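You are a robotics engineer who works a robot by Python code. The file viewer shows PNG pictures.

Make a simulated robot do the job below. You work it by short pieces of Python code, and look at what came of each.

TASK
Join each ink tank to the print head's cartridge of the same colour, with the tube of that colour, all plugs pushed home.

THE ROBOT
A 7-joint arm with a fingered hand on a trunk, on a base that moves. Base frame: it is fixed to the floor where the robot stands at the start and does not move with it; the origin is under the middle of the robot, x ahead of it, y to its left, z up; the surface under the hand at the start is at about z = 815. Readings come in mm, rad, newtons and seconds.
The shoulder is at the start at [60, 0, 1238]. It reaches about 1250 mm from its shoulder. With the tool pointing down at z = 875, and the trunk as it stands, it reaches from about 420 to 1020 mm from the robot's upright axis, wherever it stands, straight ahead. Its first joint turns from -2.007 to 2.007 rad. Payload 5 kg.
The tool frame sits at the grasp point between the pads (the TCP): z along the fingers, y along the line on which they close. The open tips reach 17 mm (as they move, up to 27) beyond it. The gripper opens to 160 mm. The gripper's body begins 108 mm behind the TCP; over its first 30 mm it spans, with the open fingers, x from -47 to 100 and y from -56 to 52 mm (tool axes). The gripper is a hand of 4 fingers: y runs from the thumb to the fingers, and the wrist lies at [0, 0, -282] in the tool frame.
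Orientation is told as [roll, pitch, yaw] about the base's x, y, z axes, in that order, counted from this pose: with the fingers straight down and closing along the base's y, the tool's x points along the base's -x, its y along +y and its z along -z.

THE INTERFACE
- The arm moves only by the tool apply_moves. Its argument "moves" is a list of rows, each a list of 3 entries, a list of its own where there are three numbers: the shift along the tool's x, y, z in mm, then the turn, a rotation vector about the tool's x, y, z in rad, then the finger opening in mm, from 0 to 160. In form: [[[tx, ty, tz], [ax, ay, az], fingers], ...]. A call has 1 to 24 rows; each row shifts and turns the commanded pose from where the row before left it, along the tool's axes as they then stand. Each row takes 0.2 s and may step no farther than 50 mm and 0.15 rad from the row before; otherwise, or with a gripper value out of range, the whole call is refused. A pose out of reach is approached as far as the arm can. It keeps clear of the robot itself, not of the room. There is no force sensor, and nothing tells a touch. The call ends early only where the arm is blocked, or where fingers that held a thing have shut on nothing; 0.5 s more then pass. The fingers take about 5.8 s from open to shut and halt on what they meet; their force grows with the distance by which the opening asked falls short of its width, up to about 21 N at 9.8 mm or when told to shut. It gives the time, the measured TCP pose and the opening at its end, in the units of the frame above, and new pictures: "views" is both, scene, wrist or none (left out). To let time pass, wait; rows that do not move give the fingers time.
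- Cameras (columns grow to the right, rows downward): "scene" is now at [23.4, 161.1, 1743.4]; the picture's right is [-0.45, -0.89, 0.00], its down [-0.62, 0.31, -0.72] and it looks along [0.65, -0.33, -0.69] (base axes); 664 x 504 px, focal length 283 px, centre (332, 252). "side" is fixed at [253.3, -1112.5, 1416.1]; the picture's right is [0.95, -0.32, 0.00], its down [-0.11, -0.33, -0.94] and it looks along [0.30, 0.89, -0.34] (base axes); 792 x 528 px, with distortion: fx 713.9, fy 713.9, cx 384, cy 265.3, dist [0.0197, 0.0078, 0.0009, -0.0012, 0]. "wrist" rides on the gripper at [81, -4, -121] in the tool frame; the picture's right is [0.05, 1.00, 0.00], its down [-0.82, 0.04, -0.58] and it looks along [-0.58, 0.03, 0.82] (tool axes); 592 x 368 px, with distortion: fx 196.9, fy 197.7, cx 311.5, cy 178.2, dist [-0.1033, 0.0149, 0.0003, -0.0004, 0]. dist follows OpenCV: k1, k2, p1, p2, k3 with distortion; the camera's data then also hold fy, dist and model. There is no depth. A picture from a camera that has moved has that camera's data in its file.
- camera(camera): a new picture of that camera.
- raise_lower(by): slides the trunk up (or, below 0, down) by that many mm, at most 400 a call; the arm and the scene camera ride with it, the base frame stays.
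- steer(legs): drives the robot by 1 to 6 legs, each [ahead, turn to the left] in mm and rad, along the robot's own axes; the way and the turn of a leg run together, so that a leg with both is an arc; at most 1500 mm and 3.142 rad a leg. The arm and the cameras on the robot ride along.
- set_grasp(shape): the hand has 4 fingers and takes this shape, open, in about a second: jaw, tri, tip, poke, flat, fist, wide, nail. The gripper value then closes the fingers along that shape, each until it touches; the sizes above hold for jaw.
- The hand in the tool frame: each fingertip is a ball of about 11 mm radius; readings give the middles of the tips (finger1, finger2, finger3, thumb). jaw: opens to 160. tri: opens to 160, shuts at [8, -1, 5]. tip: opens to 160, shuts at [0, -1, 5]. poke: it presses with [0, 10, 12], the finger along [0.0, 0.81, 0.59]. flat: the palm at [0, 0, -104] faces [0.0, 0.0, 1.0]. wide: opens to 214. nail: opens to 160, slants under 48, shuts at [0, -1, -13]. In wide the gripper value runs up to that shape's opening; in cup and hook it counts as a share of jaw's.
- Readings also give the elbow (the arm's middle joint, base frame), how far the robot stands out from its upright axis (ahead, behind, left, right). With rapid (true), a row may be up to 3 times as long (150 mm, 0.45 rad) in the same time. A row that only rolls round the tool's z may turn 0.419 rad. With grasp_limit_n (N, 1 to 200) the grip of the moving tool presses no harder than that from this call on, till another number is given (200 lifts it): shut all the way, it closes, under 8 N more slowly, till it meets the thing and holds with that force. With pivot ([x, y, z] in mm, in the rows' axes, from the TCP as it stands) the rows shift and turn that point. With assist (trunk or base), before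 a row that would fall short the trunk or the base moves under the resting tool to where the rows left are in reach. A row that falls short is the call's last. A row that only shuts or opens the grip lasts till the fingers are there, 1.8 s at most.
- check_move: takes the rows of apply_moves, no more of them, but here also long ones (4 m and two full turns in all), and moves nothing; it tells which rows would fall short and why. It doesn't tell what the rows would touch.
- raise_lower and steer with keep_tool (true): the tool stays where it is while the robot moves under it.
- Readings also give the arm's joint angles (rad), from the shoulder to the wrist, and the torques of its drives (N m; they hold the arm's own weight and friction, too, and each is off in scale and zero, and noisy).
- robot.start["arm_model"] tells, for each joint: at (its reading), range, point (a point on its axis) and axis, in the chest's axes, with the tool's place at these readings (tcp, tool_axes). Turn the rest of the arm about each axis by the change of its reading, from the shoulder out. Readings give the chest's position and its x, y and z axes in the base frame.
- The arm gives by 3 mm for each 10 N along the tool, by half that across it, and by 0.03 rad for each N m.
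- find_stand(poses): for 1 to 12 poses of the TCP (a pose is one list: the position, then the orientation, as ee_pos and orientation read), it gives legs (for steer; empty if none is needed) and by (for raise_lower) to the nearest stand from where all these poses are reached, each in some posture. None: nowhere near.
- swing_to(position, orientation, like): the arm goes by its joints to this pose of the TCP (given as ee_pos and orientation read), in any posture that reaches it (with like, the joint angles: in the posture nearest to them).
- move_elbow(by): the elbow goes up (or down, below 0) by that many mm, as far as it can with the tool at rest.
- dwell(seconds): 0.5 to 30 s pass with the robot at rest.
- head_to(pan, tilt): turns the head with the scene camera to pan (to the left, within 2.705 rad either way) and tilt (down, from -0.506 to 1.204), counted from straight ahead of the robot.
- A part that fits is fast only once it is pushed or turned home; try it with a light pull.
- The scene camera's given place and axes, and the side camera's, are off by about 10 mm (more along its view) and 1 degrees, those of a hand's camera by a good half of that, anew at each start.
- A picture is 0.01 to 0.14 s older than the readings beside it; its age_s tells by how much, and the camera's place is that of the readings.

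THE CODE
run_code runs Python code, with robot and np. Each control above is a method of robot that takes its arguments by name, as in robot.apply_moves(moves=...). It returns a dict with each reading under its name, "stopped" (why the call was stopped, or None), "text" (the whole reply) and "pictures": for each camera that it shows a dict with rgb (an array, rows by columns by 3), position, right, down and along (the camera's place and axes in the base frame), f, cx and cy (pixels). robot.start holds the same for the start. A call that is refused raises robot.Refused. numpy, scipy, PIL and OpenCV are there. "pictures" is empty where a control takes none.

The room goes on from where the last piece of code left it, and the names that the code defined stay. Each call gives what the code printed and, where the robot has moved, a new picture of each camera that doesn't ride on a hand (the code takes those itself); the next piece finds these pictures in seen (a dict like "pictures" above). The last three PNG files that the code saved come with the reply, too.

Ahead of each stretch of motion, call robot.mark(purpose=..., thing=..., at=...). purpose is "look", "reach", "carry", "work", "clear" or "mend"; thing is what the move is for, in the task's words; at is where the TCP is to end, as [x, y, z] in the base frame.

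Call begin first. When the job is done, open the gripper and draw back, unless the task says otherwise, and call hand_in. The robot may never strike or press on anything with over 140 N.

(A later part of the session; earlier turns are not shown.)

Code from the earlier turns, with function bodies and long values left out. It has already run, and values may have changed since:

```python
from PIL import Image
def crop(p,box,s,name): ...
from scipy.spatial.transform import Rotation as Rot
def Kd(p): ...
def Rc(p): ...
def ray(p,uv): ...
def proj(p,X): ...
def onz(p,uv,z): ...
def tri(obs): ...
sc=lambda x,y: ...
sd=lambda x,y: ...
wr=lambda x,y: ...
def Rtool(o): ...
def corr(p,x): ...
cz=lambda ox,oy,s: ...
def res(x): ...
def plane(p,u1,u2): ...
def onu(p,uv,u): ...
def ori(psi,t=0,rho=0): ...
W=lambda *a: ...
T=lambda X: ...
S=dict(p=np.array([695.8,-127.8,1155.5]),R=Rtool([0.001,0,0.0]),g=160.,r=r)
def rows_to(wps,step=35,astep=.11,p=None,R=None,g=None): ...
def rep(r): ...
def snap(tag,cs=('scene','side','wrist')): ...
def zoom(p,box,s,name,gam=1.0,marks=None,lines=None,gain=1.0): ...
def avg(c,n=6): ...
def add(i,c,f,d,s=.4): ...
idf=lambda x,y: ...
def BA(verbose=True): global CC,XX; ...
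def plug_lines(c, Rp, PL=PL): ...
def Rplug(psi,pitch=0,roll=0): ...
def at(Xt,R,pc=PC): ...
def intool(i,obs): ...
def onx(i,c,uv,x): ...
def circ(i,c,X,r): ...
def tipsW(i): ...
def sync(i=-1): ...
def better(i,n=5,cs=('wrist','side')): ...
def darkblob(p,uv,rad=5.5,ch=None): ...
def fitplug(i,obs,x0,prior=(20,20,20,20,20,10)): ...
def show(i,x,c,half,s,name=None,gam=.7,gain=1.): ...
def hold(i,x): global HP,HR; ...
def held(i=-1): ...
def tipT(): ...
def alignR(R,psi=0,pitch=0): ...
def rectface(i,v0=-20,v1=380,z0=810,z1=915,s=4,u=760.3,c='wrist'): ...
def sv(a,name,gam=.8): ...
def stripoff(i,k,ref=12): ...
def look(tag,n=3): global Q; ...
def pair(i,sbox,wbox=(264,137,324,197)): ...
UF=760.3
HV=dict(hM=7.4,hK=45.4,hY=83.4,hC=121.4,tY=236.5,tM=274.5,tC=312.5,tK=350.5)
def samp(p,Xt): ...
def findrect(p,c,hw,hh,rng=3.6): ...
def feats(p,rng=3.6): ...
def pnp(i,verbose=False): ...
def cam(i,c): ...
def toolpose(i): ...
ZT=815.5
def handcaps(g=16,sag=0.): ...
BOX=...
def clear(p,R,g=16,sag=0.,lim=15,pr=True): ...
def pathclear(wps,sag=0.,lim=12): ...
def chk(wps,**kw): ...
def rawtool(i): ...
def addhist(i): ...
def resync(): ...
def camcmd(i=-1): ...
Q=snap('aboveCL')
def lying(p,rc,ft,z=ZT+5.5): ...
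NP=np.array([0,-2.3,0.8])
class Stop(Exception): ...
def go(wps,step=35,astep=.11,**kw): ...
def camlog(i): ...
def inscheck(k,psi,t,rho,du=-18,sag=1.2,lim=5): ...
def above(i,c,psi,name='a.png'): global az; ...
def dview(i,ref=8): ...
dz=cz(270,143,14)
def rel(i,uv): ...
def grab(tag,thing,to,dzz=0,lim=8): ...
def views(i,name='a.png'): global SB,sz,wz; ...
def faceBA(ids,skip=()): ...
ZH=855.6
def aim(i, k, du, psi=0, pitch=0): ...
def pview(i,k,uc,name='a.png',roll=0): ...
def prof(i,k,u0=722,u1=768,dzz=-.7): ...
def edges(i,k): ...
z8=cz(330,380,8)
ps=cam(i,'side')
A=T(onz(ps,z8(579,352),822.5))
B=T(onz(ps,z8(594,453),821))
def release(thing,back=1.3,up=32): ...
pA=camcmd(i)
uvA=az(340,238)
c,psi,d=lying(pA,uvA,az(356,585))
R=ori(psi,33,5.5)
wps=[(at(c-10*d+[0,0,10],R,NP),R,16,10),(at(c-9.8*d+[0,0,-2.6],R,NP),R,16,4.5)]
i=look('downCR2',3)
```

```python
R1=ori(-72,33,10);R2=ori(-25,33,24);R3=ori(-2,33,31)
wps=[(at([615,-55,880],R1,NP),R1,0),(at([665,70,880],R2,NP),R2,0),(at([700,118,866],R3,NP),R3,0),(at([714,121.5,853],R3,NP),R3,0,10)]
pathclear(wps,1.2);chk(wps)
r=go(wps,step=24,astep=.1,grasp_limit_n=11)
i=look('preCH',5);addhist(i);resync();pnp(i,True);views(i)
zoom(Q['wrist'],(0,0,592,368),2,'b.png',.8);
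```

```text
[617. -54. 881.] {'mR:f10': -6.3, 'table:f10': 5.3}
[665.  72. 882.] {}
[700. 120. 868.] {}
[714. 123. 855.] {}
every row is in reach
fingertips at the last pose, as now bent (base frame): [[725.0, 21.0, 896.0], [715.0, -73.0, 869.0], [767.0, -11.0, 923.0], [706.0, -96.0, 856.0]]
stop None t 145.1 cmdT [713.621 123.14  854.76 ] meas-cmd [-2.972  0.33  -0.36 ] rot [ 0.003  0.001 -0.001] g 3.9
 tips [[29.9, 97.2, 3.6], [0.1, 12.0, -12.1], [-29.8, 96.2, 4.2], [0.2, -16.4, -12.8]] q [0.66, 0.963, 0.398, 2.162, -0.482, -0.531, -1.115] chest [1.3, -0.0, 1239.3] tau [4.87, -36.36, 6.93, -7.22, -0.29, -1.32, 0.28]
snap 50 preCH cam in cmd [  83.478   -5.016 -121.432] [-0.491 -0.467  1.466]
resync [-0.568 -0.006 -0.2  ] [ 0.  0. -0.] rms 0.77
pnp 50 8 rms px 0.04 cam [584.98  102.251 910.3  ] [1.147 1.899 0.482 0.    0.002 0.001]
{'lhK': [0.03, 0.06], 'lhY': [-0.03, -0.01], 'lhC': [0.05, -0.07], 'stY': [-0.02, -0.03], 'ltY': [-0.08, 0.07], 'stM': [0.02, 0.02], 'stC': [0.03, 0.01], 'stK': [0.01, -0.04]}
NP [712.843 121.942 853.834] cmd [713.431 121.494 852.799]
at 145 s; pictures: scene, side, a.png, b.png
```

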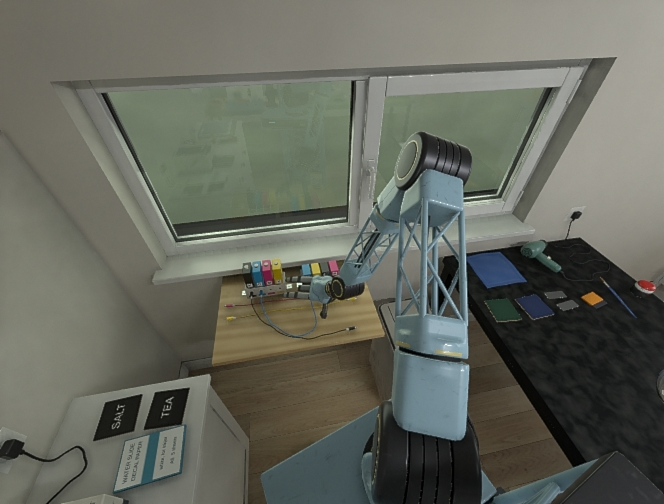

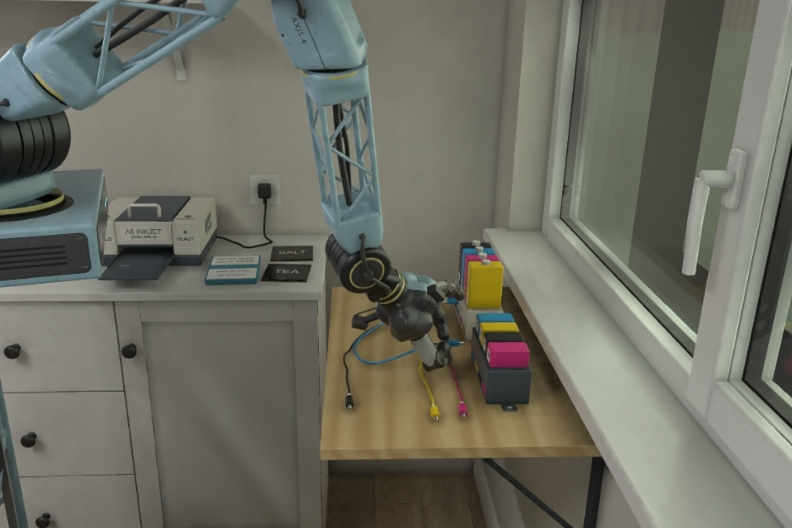

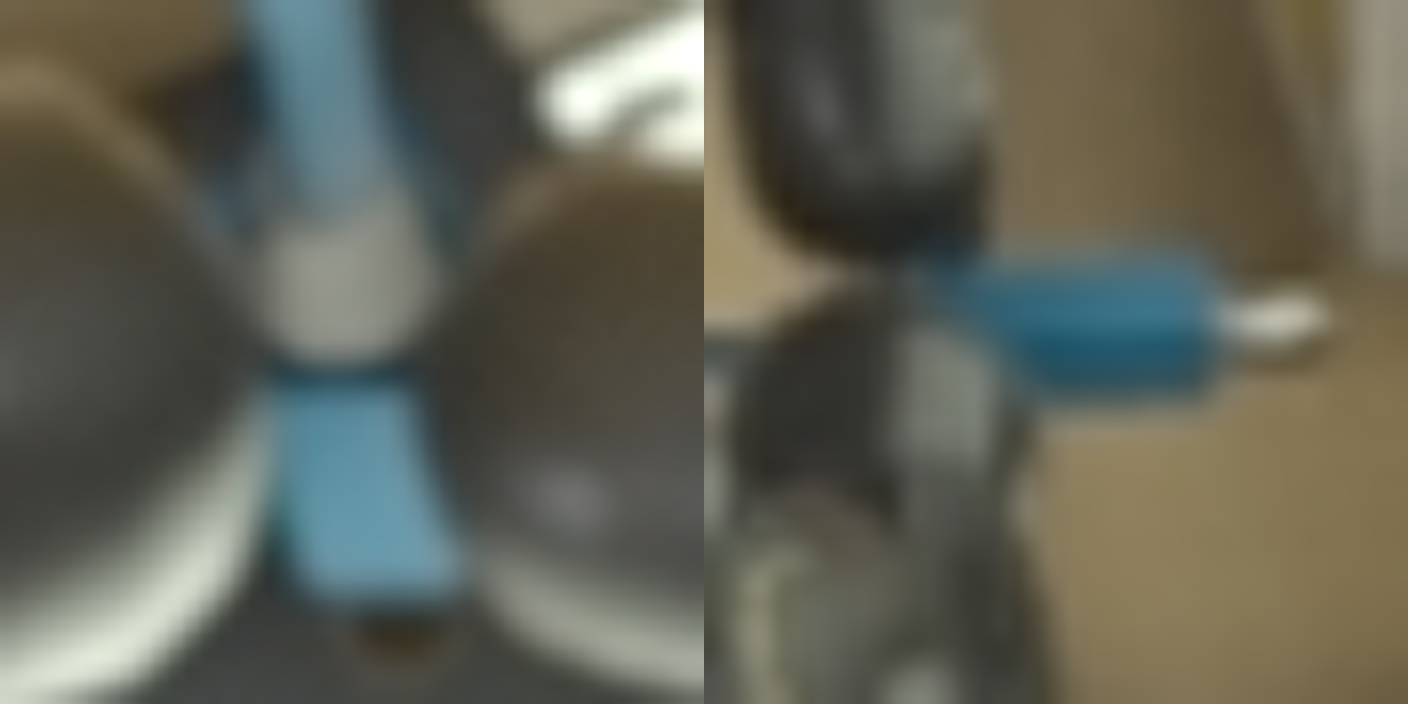

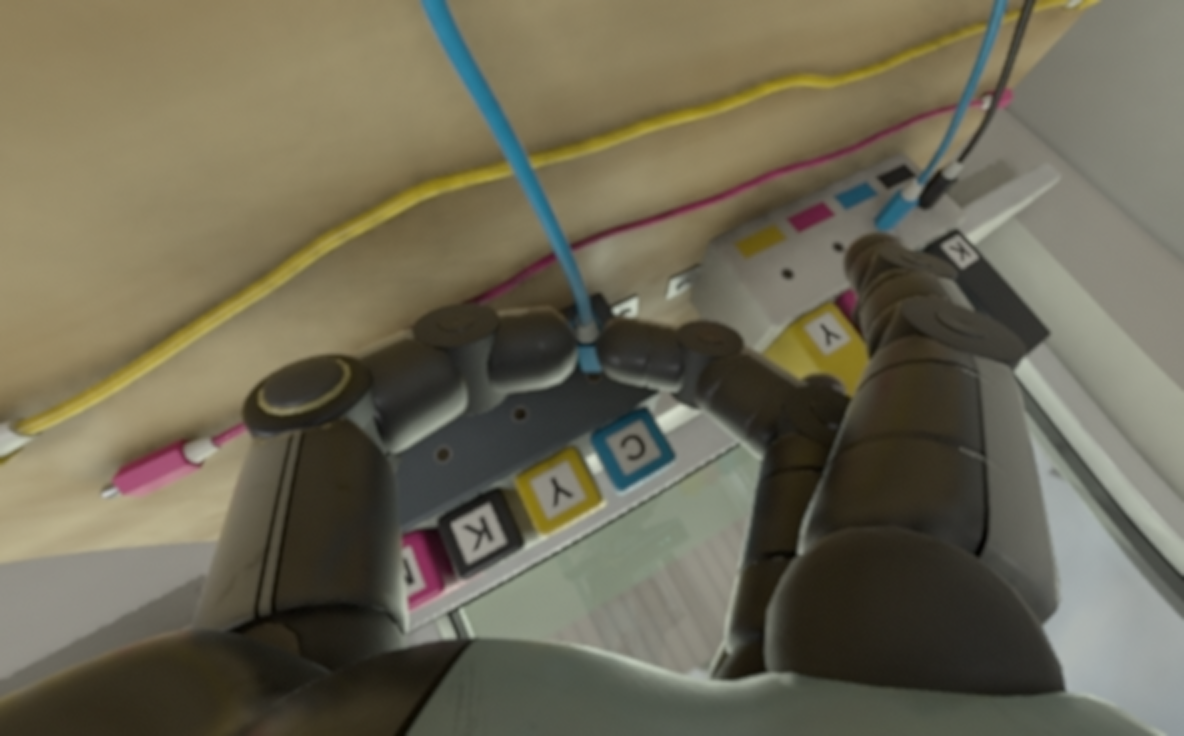

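```python
p=cam(i,'wrist')
print('hC',onu(p,wz(397,628),UF))
for k in ('hY','hK','tY'): print(k,onu(p,darkblob(p,proj(p,W(UF,HV[k],ZH)),5.5,ch=[0,0,1]),UF),HV[k])
x=fitplug(i,[('wrist','rtop',wz(341,387),.3),('wrist','rc',wz(344,280),(.4,.8)),('wrist','ftop',wz(380,603),(.4,.3)),('wrist','col',wz(333,190),(.5,1)),
 ('side','fc',np.array(sz(1222,327))-[0,.3],.3),('side','tip',np.array(sz(1330,320))-[0,.3],(.5,.3)),('side',(-2,0,0),np.array(sz(1060,337))-[0,.3],(5,.3))],[724,121,856,0,0,25],prior=(20,20,20,20,20,3))
Image.fromarray(np.hstack([show(i,x,'wrist',22,16,gain=1.5),show(i,x,'side',16,22)])).save('a.png')
```

```text
hC [760.3   120.161 856.088]
hY [760.3    82.708 855.945] 82.60000000000001
hK [760.3    44.594 855.776] 44.6
tY [760.3   236.954 855.925] 236.5
plug [722.448 120.175 856.926  -1.702   3.675  27.023] tip [743.396 119.552 858.272] res [ 0.6  0.5 -0.1 -0.4 -0.1 -0.  -0.7 -1.2 -0.1 -0.   0.4  0.2 -0.1 -0.3]
wrist (np.int64(272), np.int64(151), np.int64(316), np.int64(195)) 16
side (np.int64(436), np.int64(326), np.int64(468), np.int64(358)) 22
at 145 s; pictures: a.png
```

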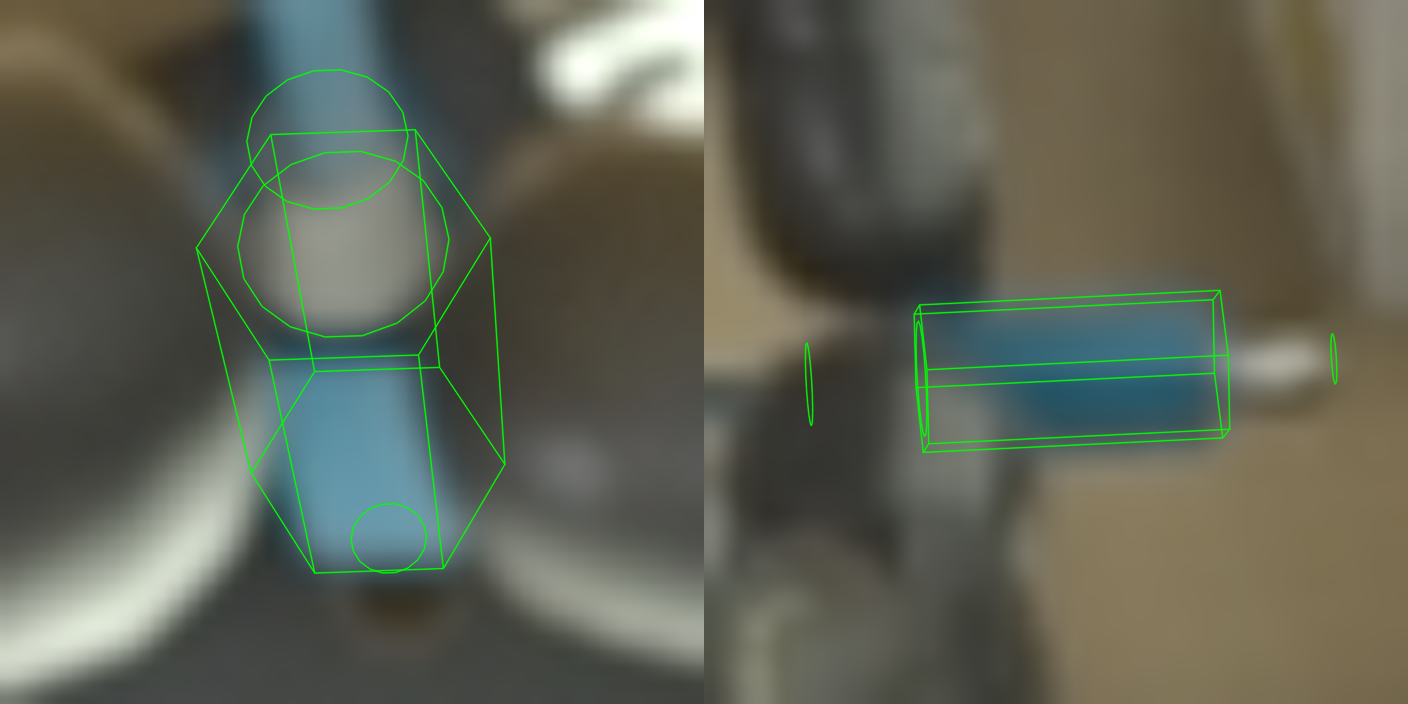

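```python
ZH=855.75
hold(i,x);p1,Ri=aim(i,'hC',-4);clear(p1+W(16,0,0),Ri,4,1.3)
robot.mark(purpose='work',thing='cyan tube, plug into the cyan cartridge',at=list(p1+W(14,0,0)))
r=go([(p1,Ri,0,4),(p1+W(8,0,0),Ri,0,2)])
i=look('pushCH1');pnp(i);x=held(i);print(x,edges(i,'hC'))
pview(i,'hC',x[0],roll=x[5])
```

```text
{'tanks:f30': 9.6, 'head:f20': 13.6, 'head:th0': 13.8}
stop None t 147.2 cmdT [733.744 123.26  854.031] meas-cmd [-2.092 -0.072 -0.131] rot [-0.004  0.002 -0.002] g 4.2
 tips [[29.8, 98.5, 2.3], [0.1, 12.0, -12.1], [-30.0, 99.4, 3.7], [0.2, -16.4, -12.8]] q [0.698, 0.972, 0.452, 2.082, -0.55, -0.368, -1.058] chest [1.1, 0.1, 1239.3] tau [3.67, -37.76, 7.86, -10.69, -0.12, -2.11, 0.12]
snap 51 pushCH1 cam in cmd [  81.876   -5.388 -121.644] [-0.487 -0.468  1.466]
pnp 51 7 rms px 0.03 cam [609.225  98.533 918.407] [ 1.841  0.979 -0.937 -0.003  0.001 -0.001]
[742.464 119.778 856.247  -0.161   0.006  26.673] (np.float64(753.9), np.float64(730.0))
wrist (np.int64(273), np.int64(150), np.int64(317), np.int64(194)) 16
side (np.int64(447), np.int64(327), np.int64(479), np.int64(359)) 22
at 147 s; pictures: scene, side, a.png
```

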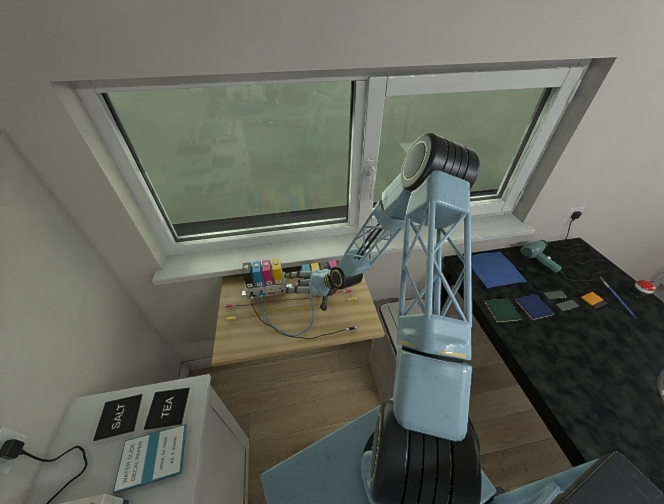

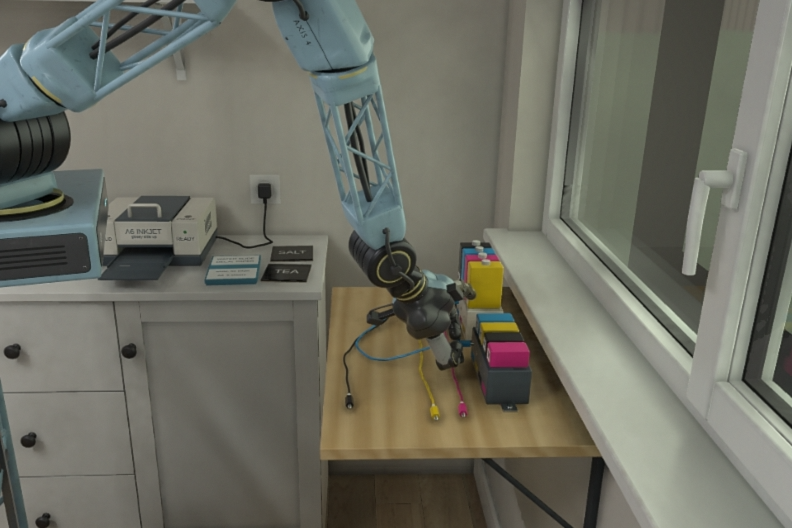

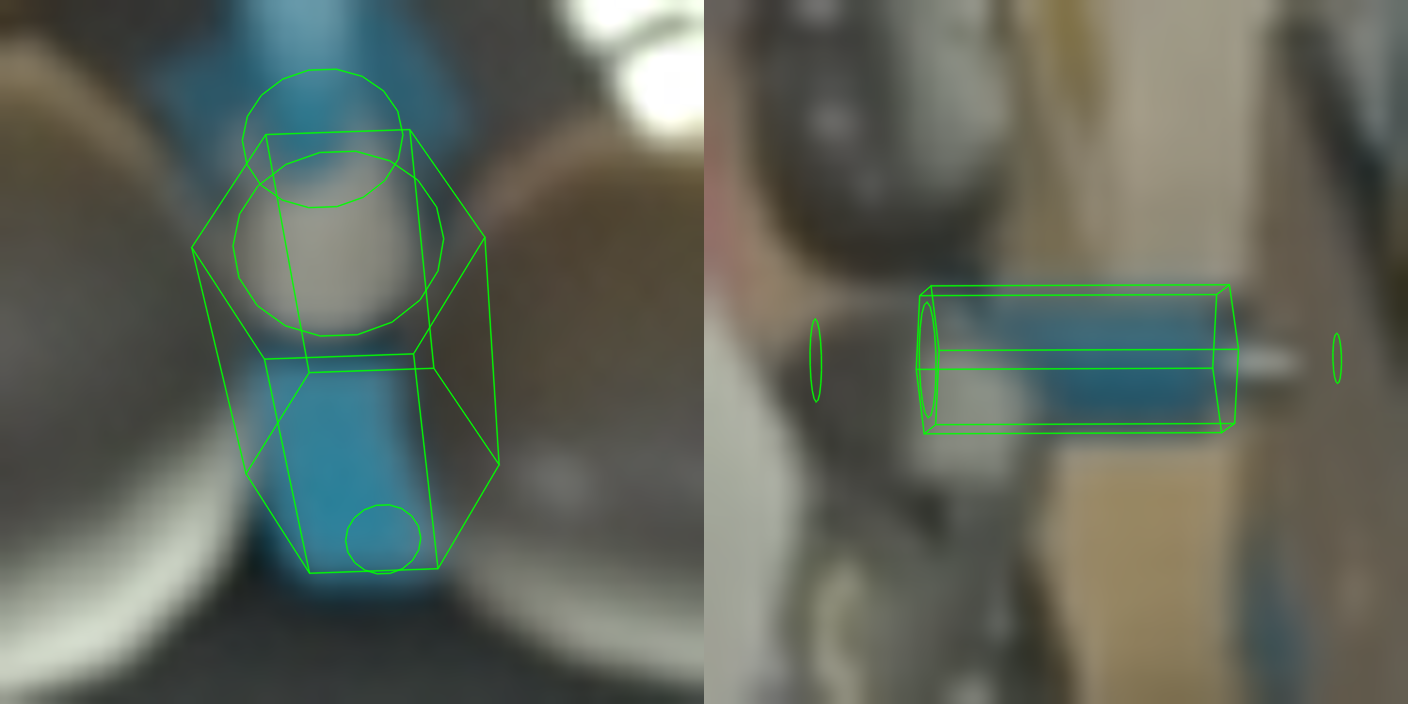

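```python
r=go([(S['p']+W(1,.7,-.3),None,0,.65),(S['p']+W(12.3,.7,-.6),None,0,1.4)],grasp_limit_n=200)
i0=i;x0=x
i=look('pushCH2');pnp(i);x=held(i);print(x,'moved',x[0]-x0[0],edges(i,'hC'))
pview(i,'hC',748.3,roll=x[5])
```

```text
stop None t 149.7 cmdT [746.044 123.96  853.431] meas-cmd [-5.451 -0.375  0.769] rot [-0.004  0.004 -0.001] g 3.7
 tips [[29.9, 95.7, 3.5], [0.1, 12.0, -12.1], [-29.0, 95.1, 4.8], [0.2, -16.4, -12.8]] q [0.698, 0.981, 0.459, 2.059, -0.559, -0.349, -1.051] chest [-1.2, -1.5, 1238.6] tau [5.39, -40.22, 9.89, -18.66, 0.25, -3.3, 0.32]
snap 52 pushCH2 cam in cmd [  84.284   -4.008 -124.28 ] [-0.486 -0.467  1.465]
pnp 52 7 rms px 0.05 cam [618.098  99.301 918.52 ] [ 0.769  0.469 -0.799 -0.001  0.    -0.001]
[751.123 120.638 855.938  -0.117  -0.175  26.662] moved 8.65942148821216 (np.float64(759.7), np.float64(738.0))
wrist (np.int64(272), np.int64(149), np.int64(316), np.int64(193)) 16
side (np.int64(451), np.int64(327), np.int64(483), np.int64(359)) 22
at 150 s; pictures: scene, side, a.png
```

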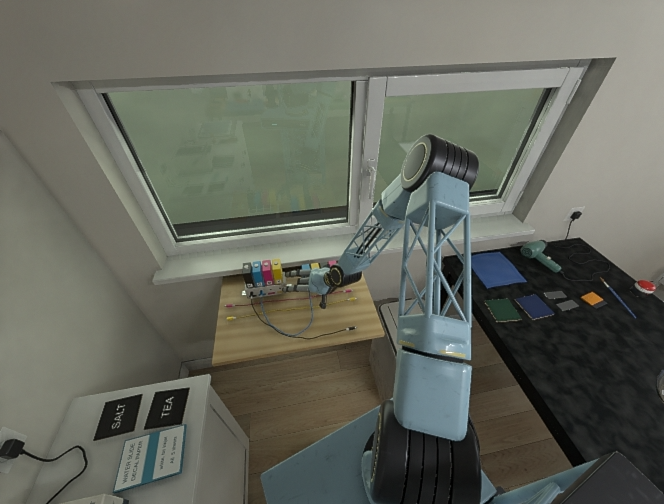

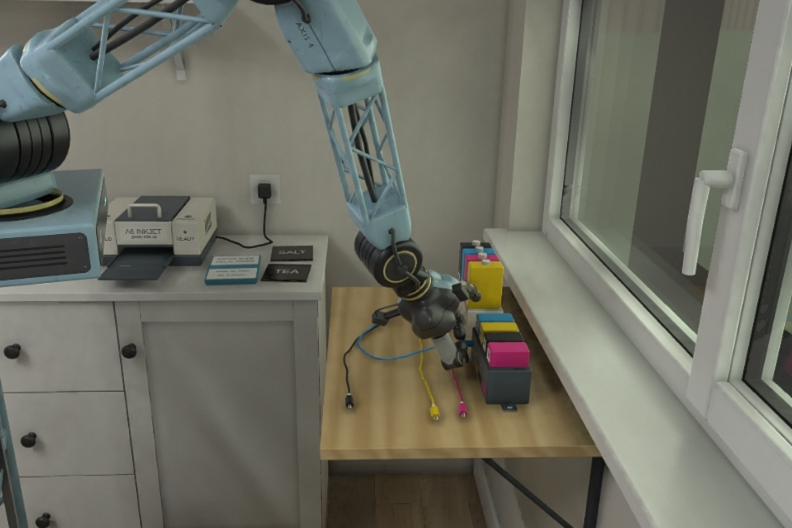

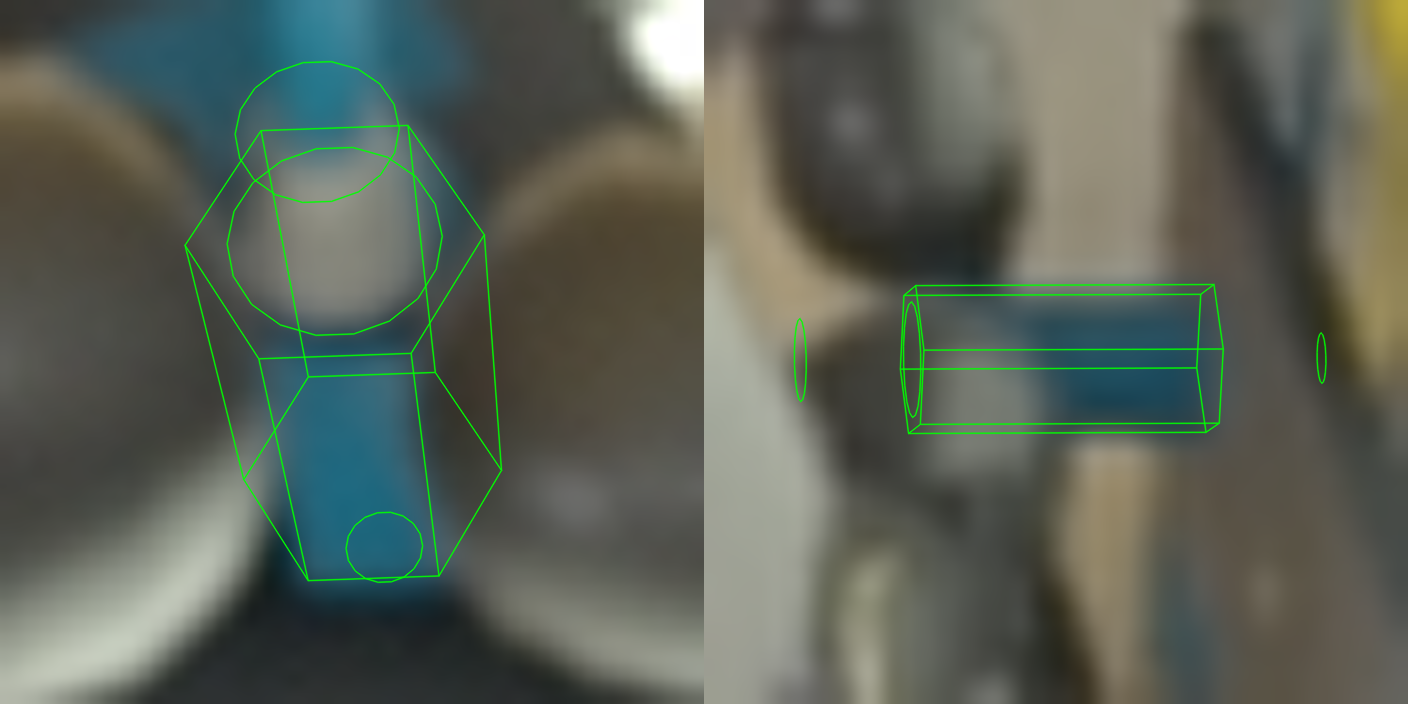

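```python
def presspull(k,extra,back,tag):
    global i,x
    p=S['p'].copy()
    r=go(([(p+W(extra,0,0),None,0,1),(p+W(extra,0,0),None,0)] if extra else [])+[(p+W(-back,0,0),None,0,3)])
    x0=x;i=look(tag);pnp(i);x=held(i);print(x,'moved',x[0]-x0[0],edges(i,k));pview(i,k,748.3,roll=x[5])
presspull('hC',1.5,5.5,'pullCH')
ps=cam(i,'side');print('hY side',(proj(ps,W(UF,HV['hY'],ZH))+.5-[451,327])*22+[704,0])
zoom(seen['scene'] if False else robot.camera(camera='scene')['pictures']['scene'],(200,250,400,380),6,'b.png',.8);
```

```text
stop None t 151.0 cmdT [740.544 123.96  853.431] meas-cmd [ 0.077 -0.471  0.969] rot [-0.004  0.    -0.002] g 3.1
 tips [[29.9, 95.7, 3.5], [0.1, 12.0, -12.1], [-29.0, 95.1, 4.8], [0.2, -16.4, -12.8]] q [0.698, 0.979, 0.457, 2.063, -0.559, -0.354, -1.051] chest [-0.4, -0.9, 1239.0] tau [5.76, -38.13, 7.72, -9.86, -0.34, -1.39, 0.33]
snap 53 pullCH cam in cmd [  79.9     -5.125 -120.117] [-0.491 -0.47   1.466]
pnp 53 7 rms px 0.05 cam [617.879  99.409 918.586] [ 2.208  1.523 -1.853  0.002 -0.    -0.002]
[751.049 120.587 856.257  -0.2    -0.071  26.694] moved -0.07470332515003975 (np.float64(759.9), np.float64(737.9))
wrist (np.int64(272), np.int64(149), np.int64(316), np.int64(193)) 16
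side (np.int64(451), np.int64(327), np.int64(483), np.int64(359)) 22
hY side [1287.781  578.376]
at 151 s; pictures: scene, side, a.png, b.png
```

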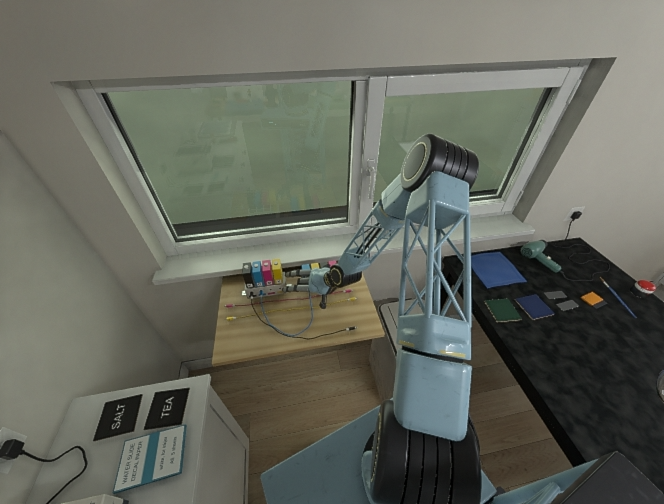

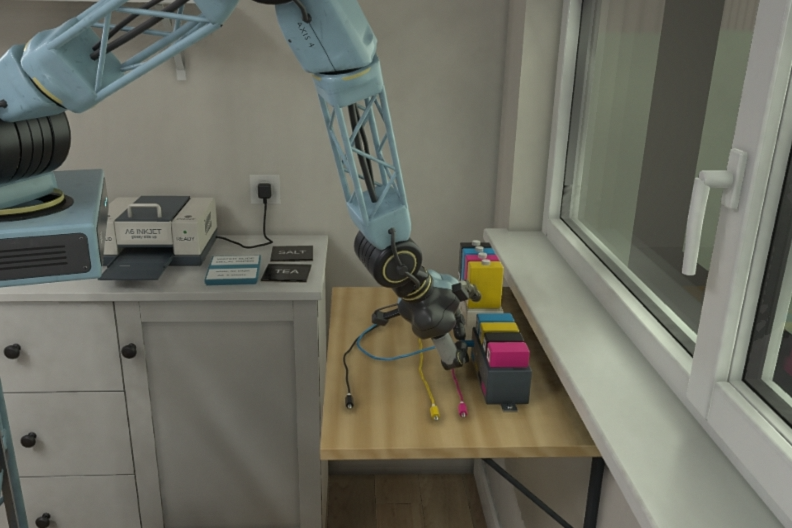

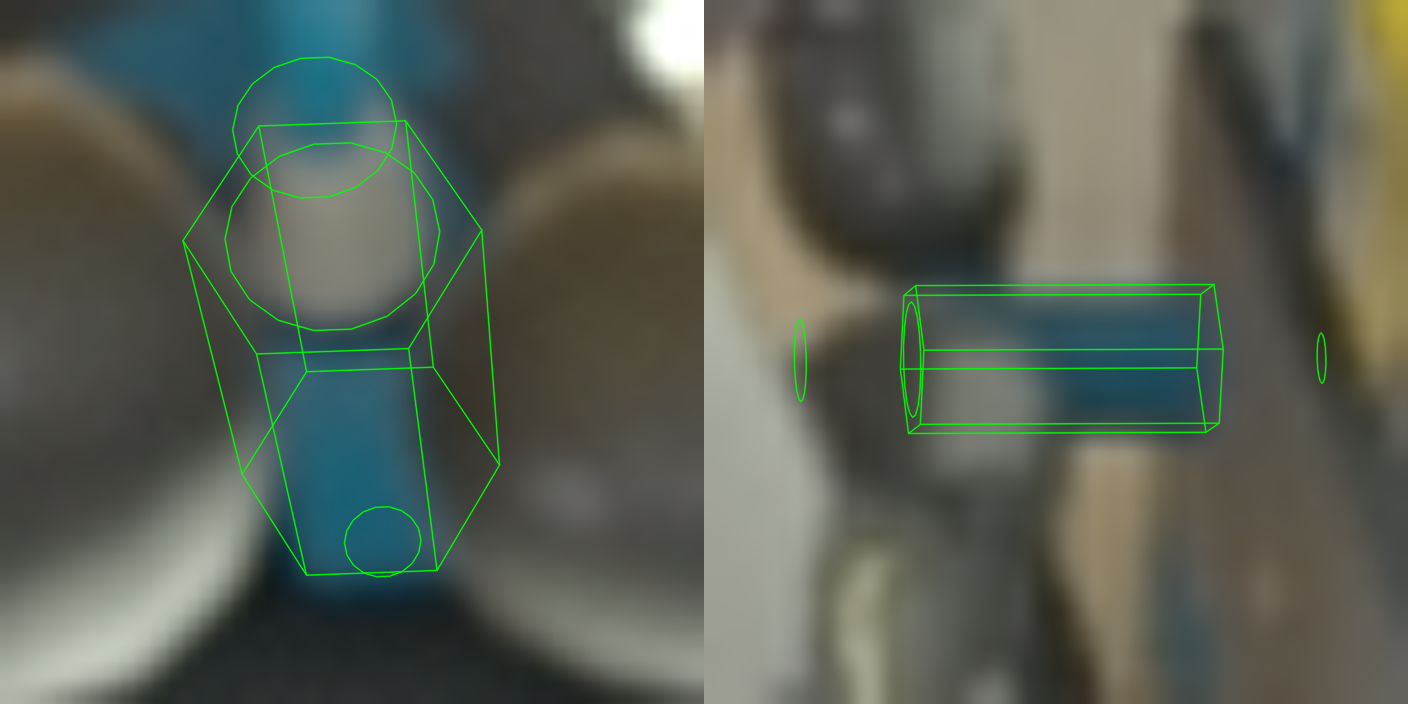

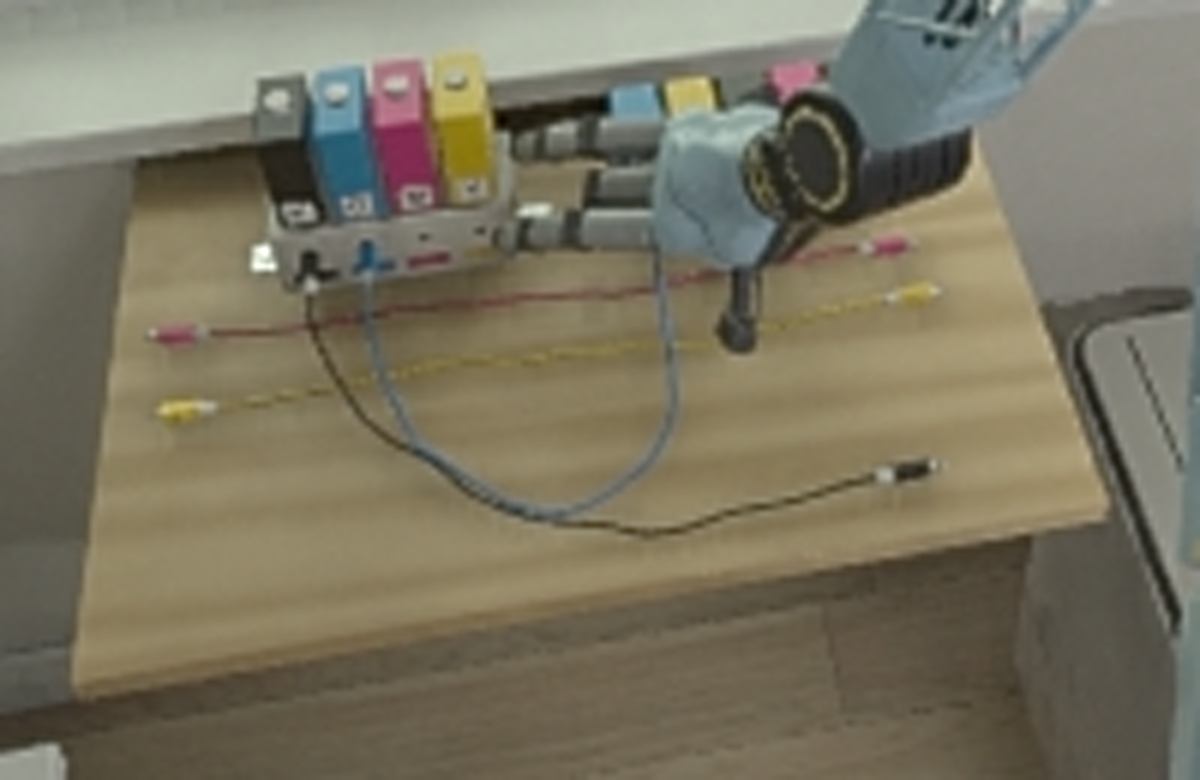

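```python
BOX['hCp']=([727,114,849.5],[760,127,862]);BOX['kR']=([535,-42,ZT],[550,4,826.5]);BOX['mR']=([711,-63,ZT],[726,-20,826.5])
clear(S['p']+W(1,0,0),S['R'],16,0)
ps=cam(i,'side');print('mR',T(onz(ps,(462.3,409.3),821)),'yR',T(onz(ps,(434.3,411.5),821)),'kR',T(onz(ps,(349,400.5),821)))
F1=np.array([30,123,-13.])
Rk=ori(-78,33,-4)
for X in ([693,-30,826.8],[628,-30,826.8]): clear(at(X,Rk,F1),Rk)
```

```text
{'tanks:f30': -5.0, 'hCp:th0': 1.7, 'hCp:f20': 2.0, 'head:f20': 13.6, 'head:th0': 14.2}
mR [718.869 -40.531 821.   ] yR [674.261 -46.216 821.   ] kR [541.701 -11.669 821.   ]
{'yR:f10': -0.0, 'table:f10': 2.0, 'mR:f10': 6.7, 'yR:f11': 8.4}
{'table:f10': 2.0}
at 151 s; pictures: none, as the robot has not moved
```

```python
def release(thing,k,back=1.2,up=32,droll=0,dyaw=0):
    c_=W(740,HV[k],ZH);G=Rot.from_rotvec(W(np.radians(droll),0,np.radians(dyaw))).as_matrix()
    p1=c_+G@(S['p']+W(back,0,0)-c_);R1=G@S['R']
    u_=T(-R1[:,2]);u_[0]=0;u_/=np.linalg.norm(u_);p2=p1+W(u_*up+[-10,0,0])
    robot.mark(purpose='clear',thing=thing,at=list(p2))
    wps=[(S['p']+W(back,0,0),None,16,back/2),(p1+W(u_*.8),R1,16,max(np.linalg.norm(p1+W(u_*.8)-S['p']-W(back,0,0)),.1)/4),(p2,R1,16,9)]
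    pathclear(wps,0,6);go(wps,astep=.05)
release('cyan tube, plug in the cyan cartridge','hC',droll=7)
robot.mark(purpose='reach',thing='yellow tube, plug for the print head',at=list(at([694,-30,826.8],Rk,F1)))
wps=[(W(660,60,915),ori(-25,33,20),16),(at([690,-28,880],Rk,F1),Rk,16),(at([695,-30,838],Rk,F1),Rk,16,14)]
pathclear(wps);chk(wps)
r=go(wps,step=28)
i=look('prerakeY',1);addhist(i);resync()
zoom(Q['side'],(320,270,540,460),6,'a.png',.8);
```

```text
[742. 124. 853.] {'tanks:f30': -5.0, 'hCp:th0': 1.7, 'hCp:f20': 2.0}
[742. 124. 854.] {'tanks:f30': -4.1, 'hCp:th0': 1.8, 'hCp:f20': 2.0}
[732. 105. 880.] {'hCp:th0': 3.3, 'hCp:f20': 4.1}
stop None t 154.3 cmdT [731.744 105.123 879.536] meas-cmd [-0.712 -0.33   0.064] rot [-0.004  0.001  0.001] g 15.8
 tips [[30.1, 124.1, -13.9], [0.1, 18.6, -10.9], [-29.9, 125.0, -14.4], [0.3, -20.5, -14.0]] q [0.92, 1.023, 0.623, 2.087, -0.735, -0.302, -0.979] chest [-0.4, -1.0, 1239.0] tau [3.29, -35.45, 12.05, -8.58, -0.34, -1.53, 0.3]
[660.  60. 915.] {}
[577. -85. 894.] {}
[582. -87. 852.] {'yR:f10': 9.0, 'mR:f10': 9.2}
every row is in reach
fingertips at the last pose, as now bent (base frame): [[660.0, -221.0, 839.0], [554.0, -241.0, 861.0], [660.0, -271.0, 873.0], [515.0, -236.0, 866.0]]
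stop None t 158.7 cmdT [582.055 -86.968 852.003] meas-cmd [-2.866 -0.011  2.197] rot [-0.     0.003 -0.002] g 15.8
 tips [[30.1, 124.1, -13.9], [0.1, 18.6, -10.9], [-29.9, 125.0, -14.4], [-0.1, -19.7, -14.7]] q [-0.07, 0.867, -0.286, 2.155, 2.005, -0.4, -2.101] chest [-0.7, -0.9, 1238.6] tau [2.9, -34.91, -4.37, -6.18, -0.35, -0.91, 0.27]
snap 54 prerakeY cam in cmd [  80.327   -5.882 -121.235] [-0.487 -0.47   1.466]
resync [-0.705 -0.02   0.429] [-0.001  0.001 -0.001] rms 0.84
at 159 s; pictures: scene, side, a.png
```

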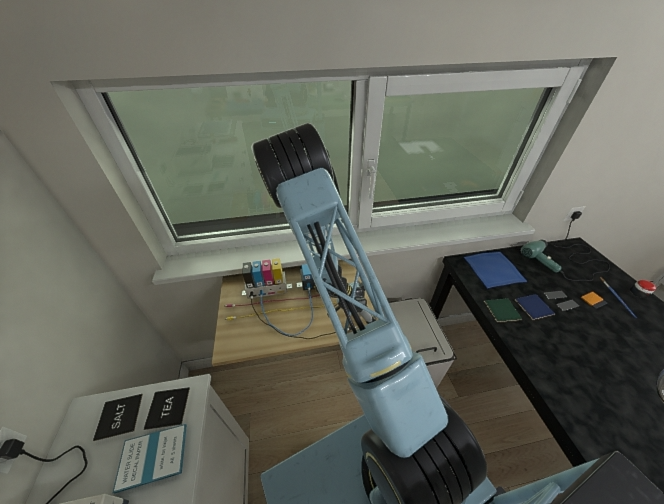

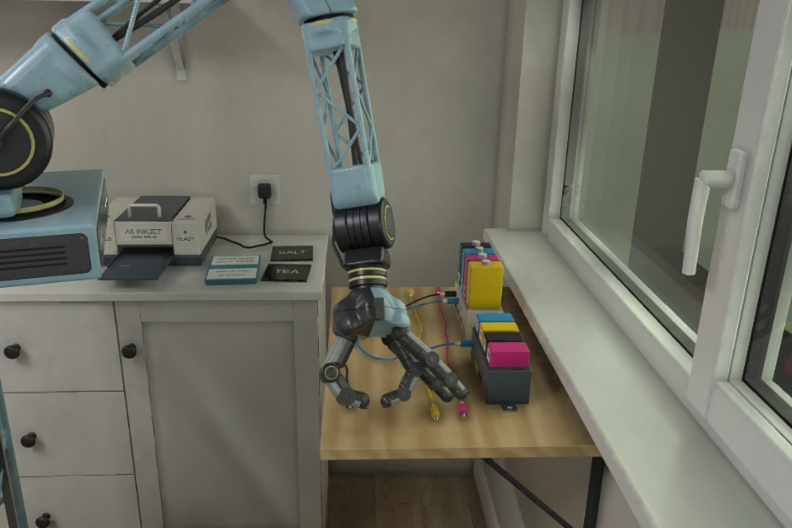

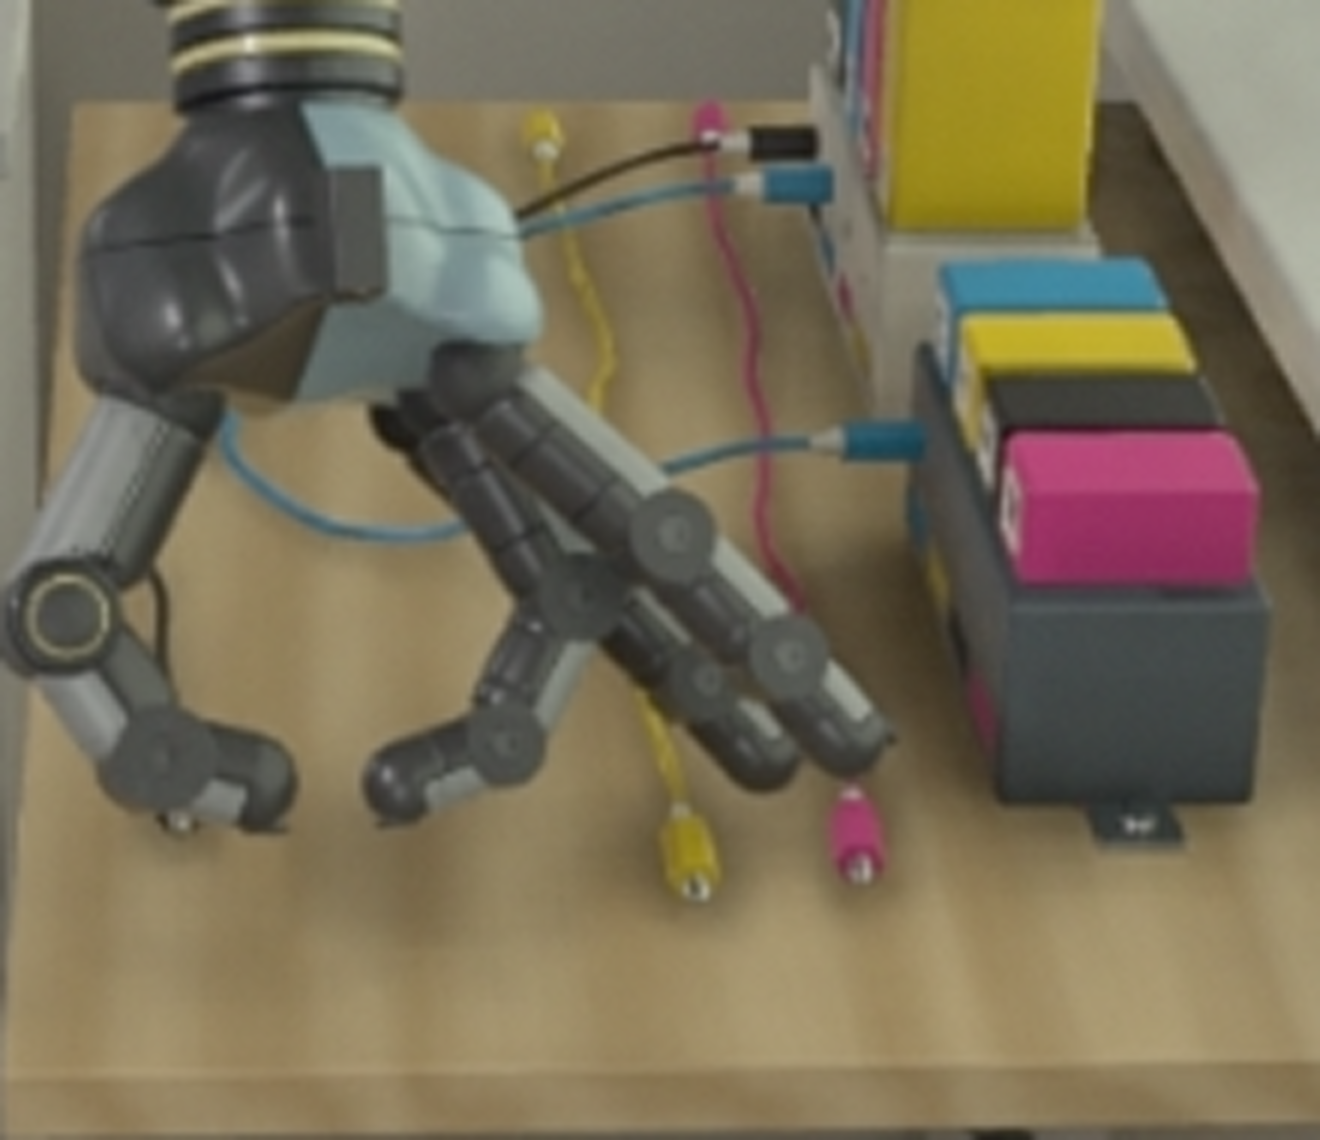

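```python
F1=np.array(S['r']['fingertips'][0])
robot.mark(purpose='work',thing='yellow tube, draw its plug clear of the print head',at=list(at([626,-30,826.8],Rk,F1)))
wps=[(at([695,-33,826.7],Rk,F1),Rk,16,6),(at([660,-32,826.7],Rk,F1),Rk,16,8),(at([626,-28,826.7],Rk,F1),Rk,16,8),(at([634,-28,850],Rk,F1),Rk,16,12)]
r=go(wps)
i=look('rakedY',2);addhist(i);resync()
zoom(Q['side'],(340,370,460,440),10,'a.png',.8)
zoom(Q['wrist'],(0,0,592,368),2,'b.png',.8);
```

```text
stop None t 162.4 cmdT [520.053 -85.768 863.381] meas-cmd [-1.513  0.109  0.519] rot [-0.     0.003  0.   ] g 15.8
 tips [[30.7, 122.8, -12.2], [0.1, 18.6, -10.9], [-29.9, 125.0, -14.4], [-0.1, -19.7, -14.7]] q [-0.201, 0.848, -0.403, 2.306, 1.881, -0.291, -1.92] chest [0.3, 1.2, 1237.1] tau [4.28, -31.37, -4.72, -6.76, -0.26, -1.12, 0.21]
snap 55 rakedY cam in cmd [  79.485   -4.532 -119.274] [-0.488 -0.467  1.465]
resync [-0.127 -0.148 -0.001] [ 0.  0. -0.] rms 0.85
at 162 s; pictures: scene, side, a.png, b.png
```

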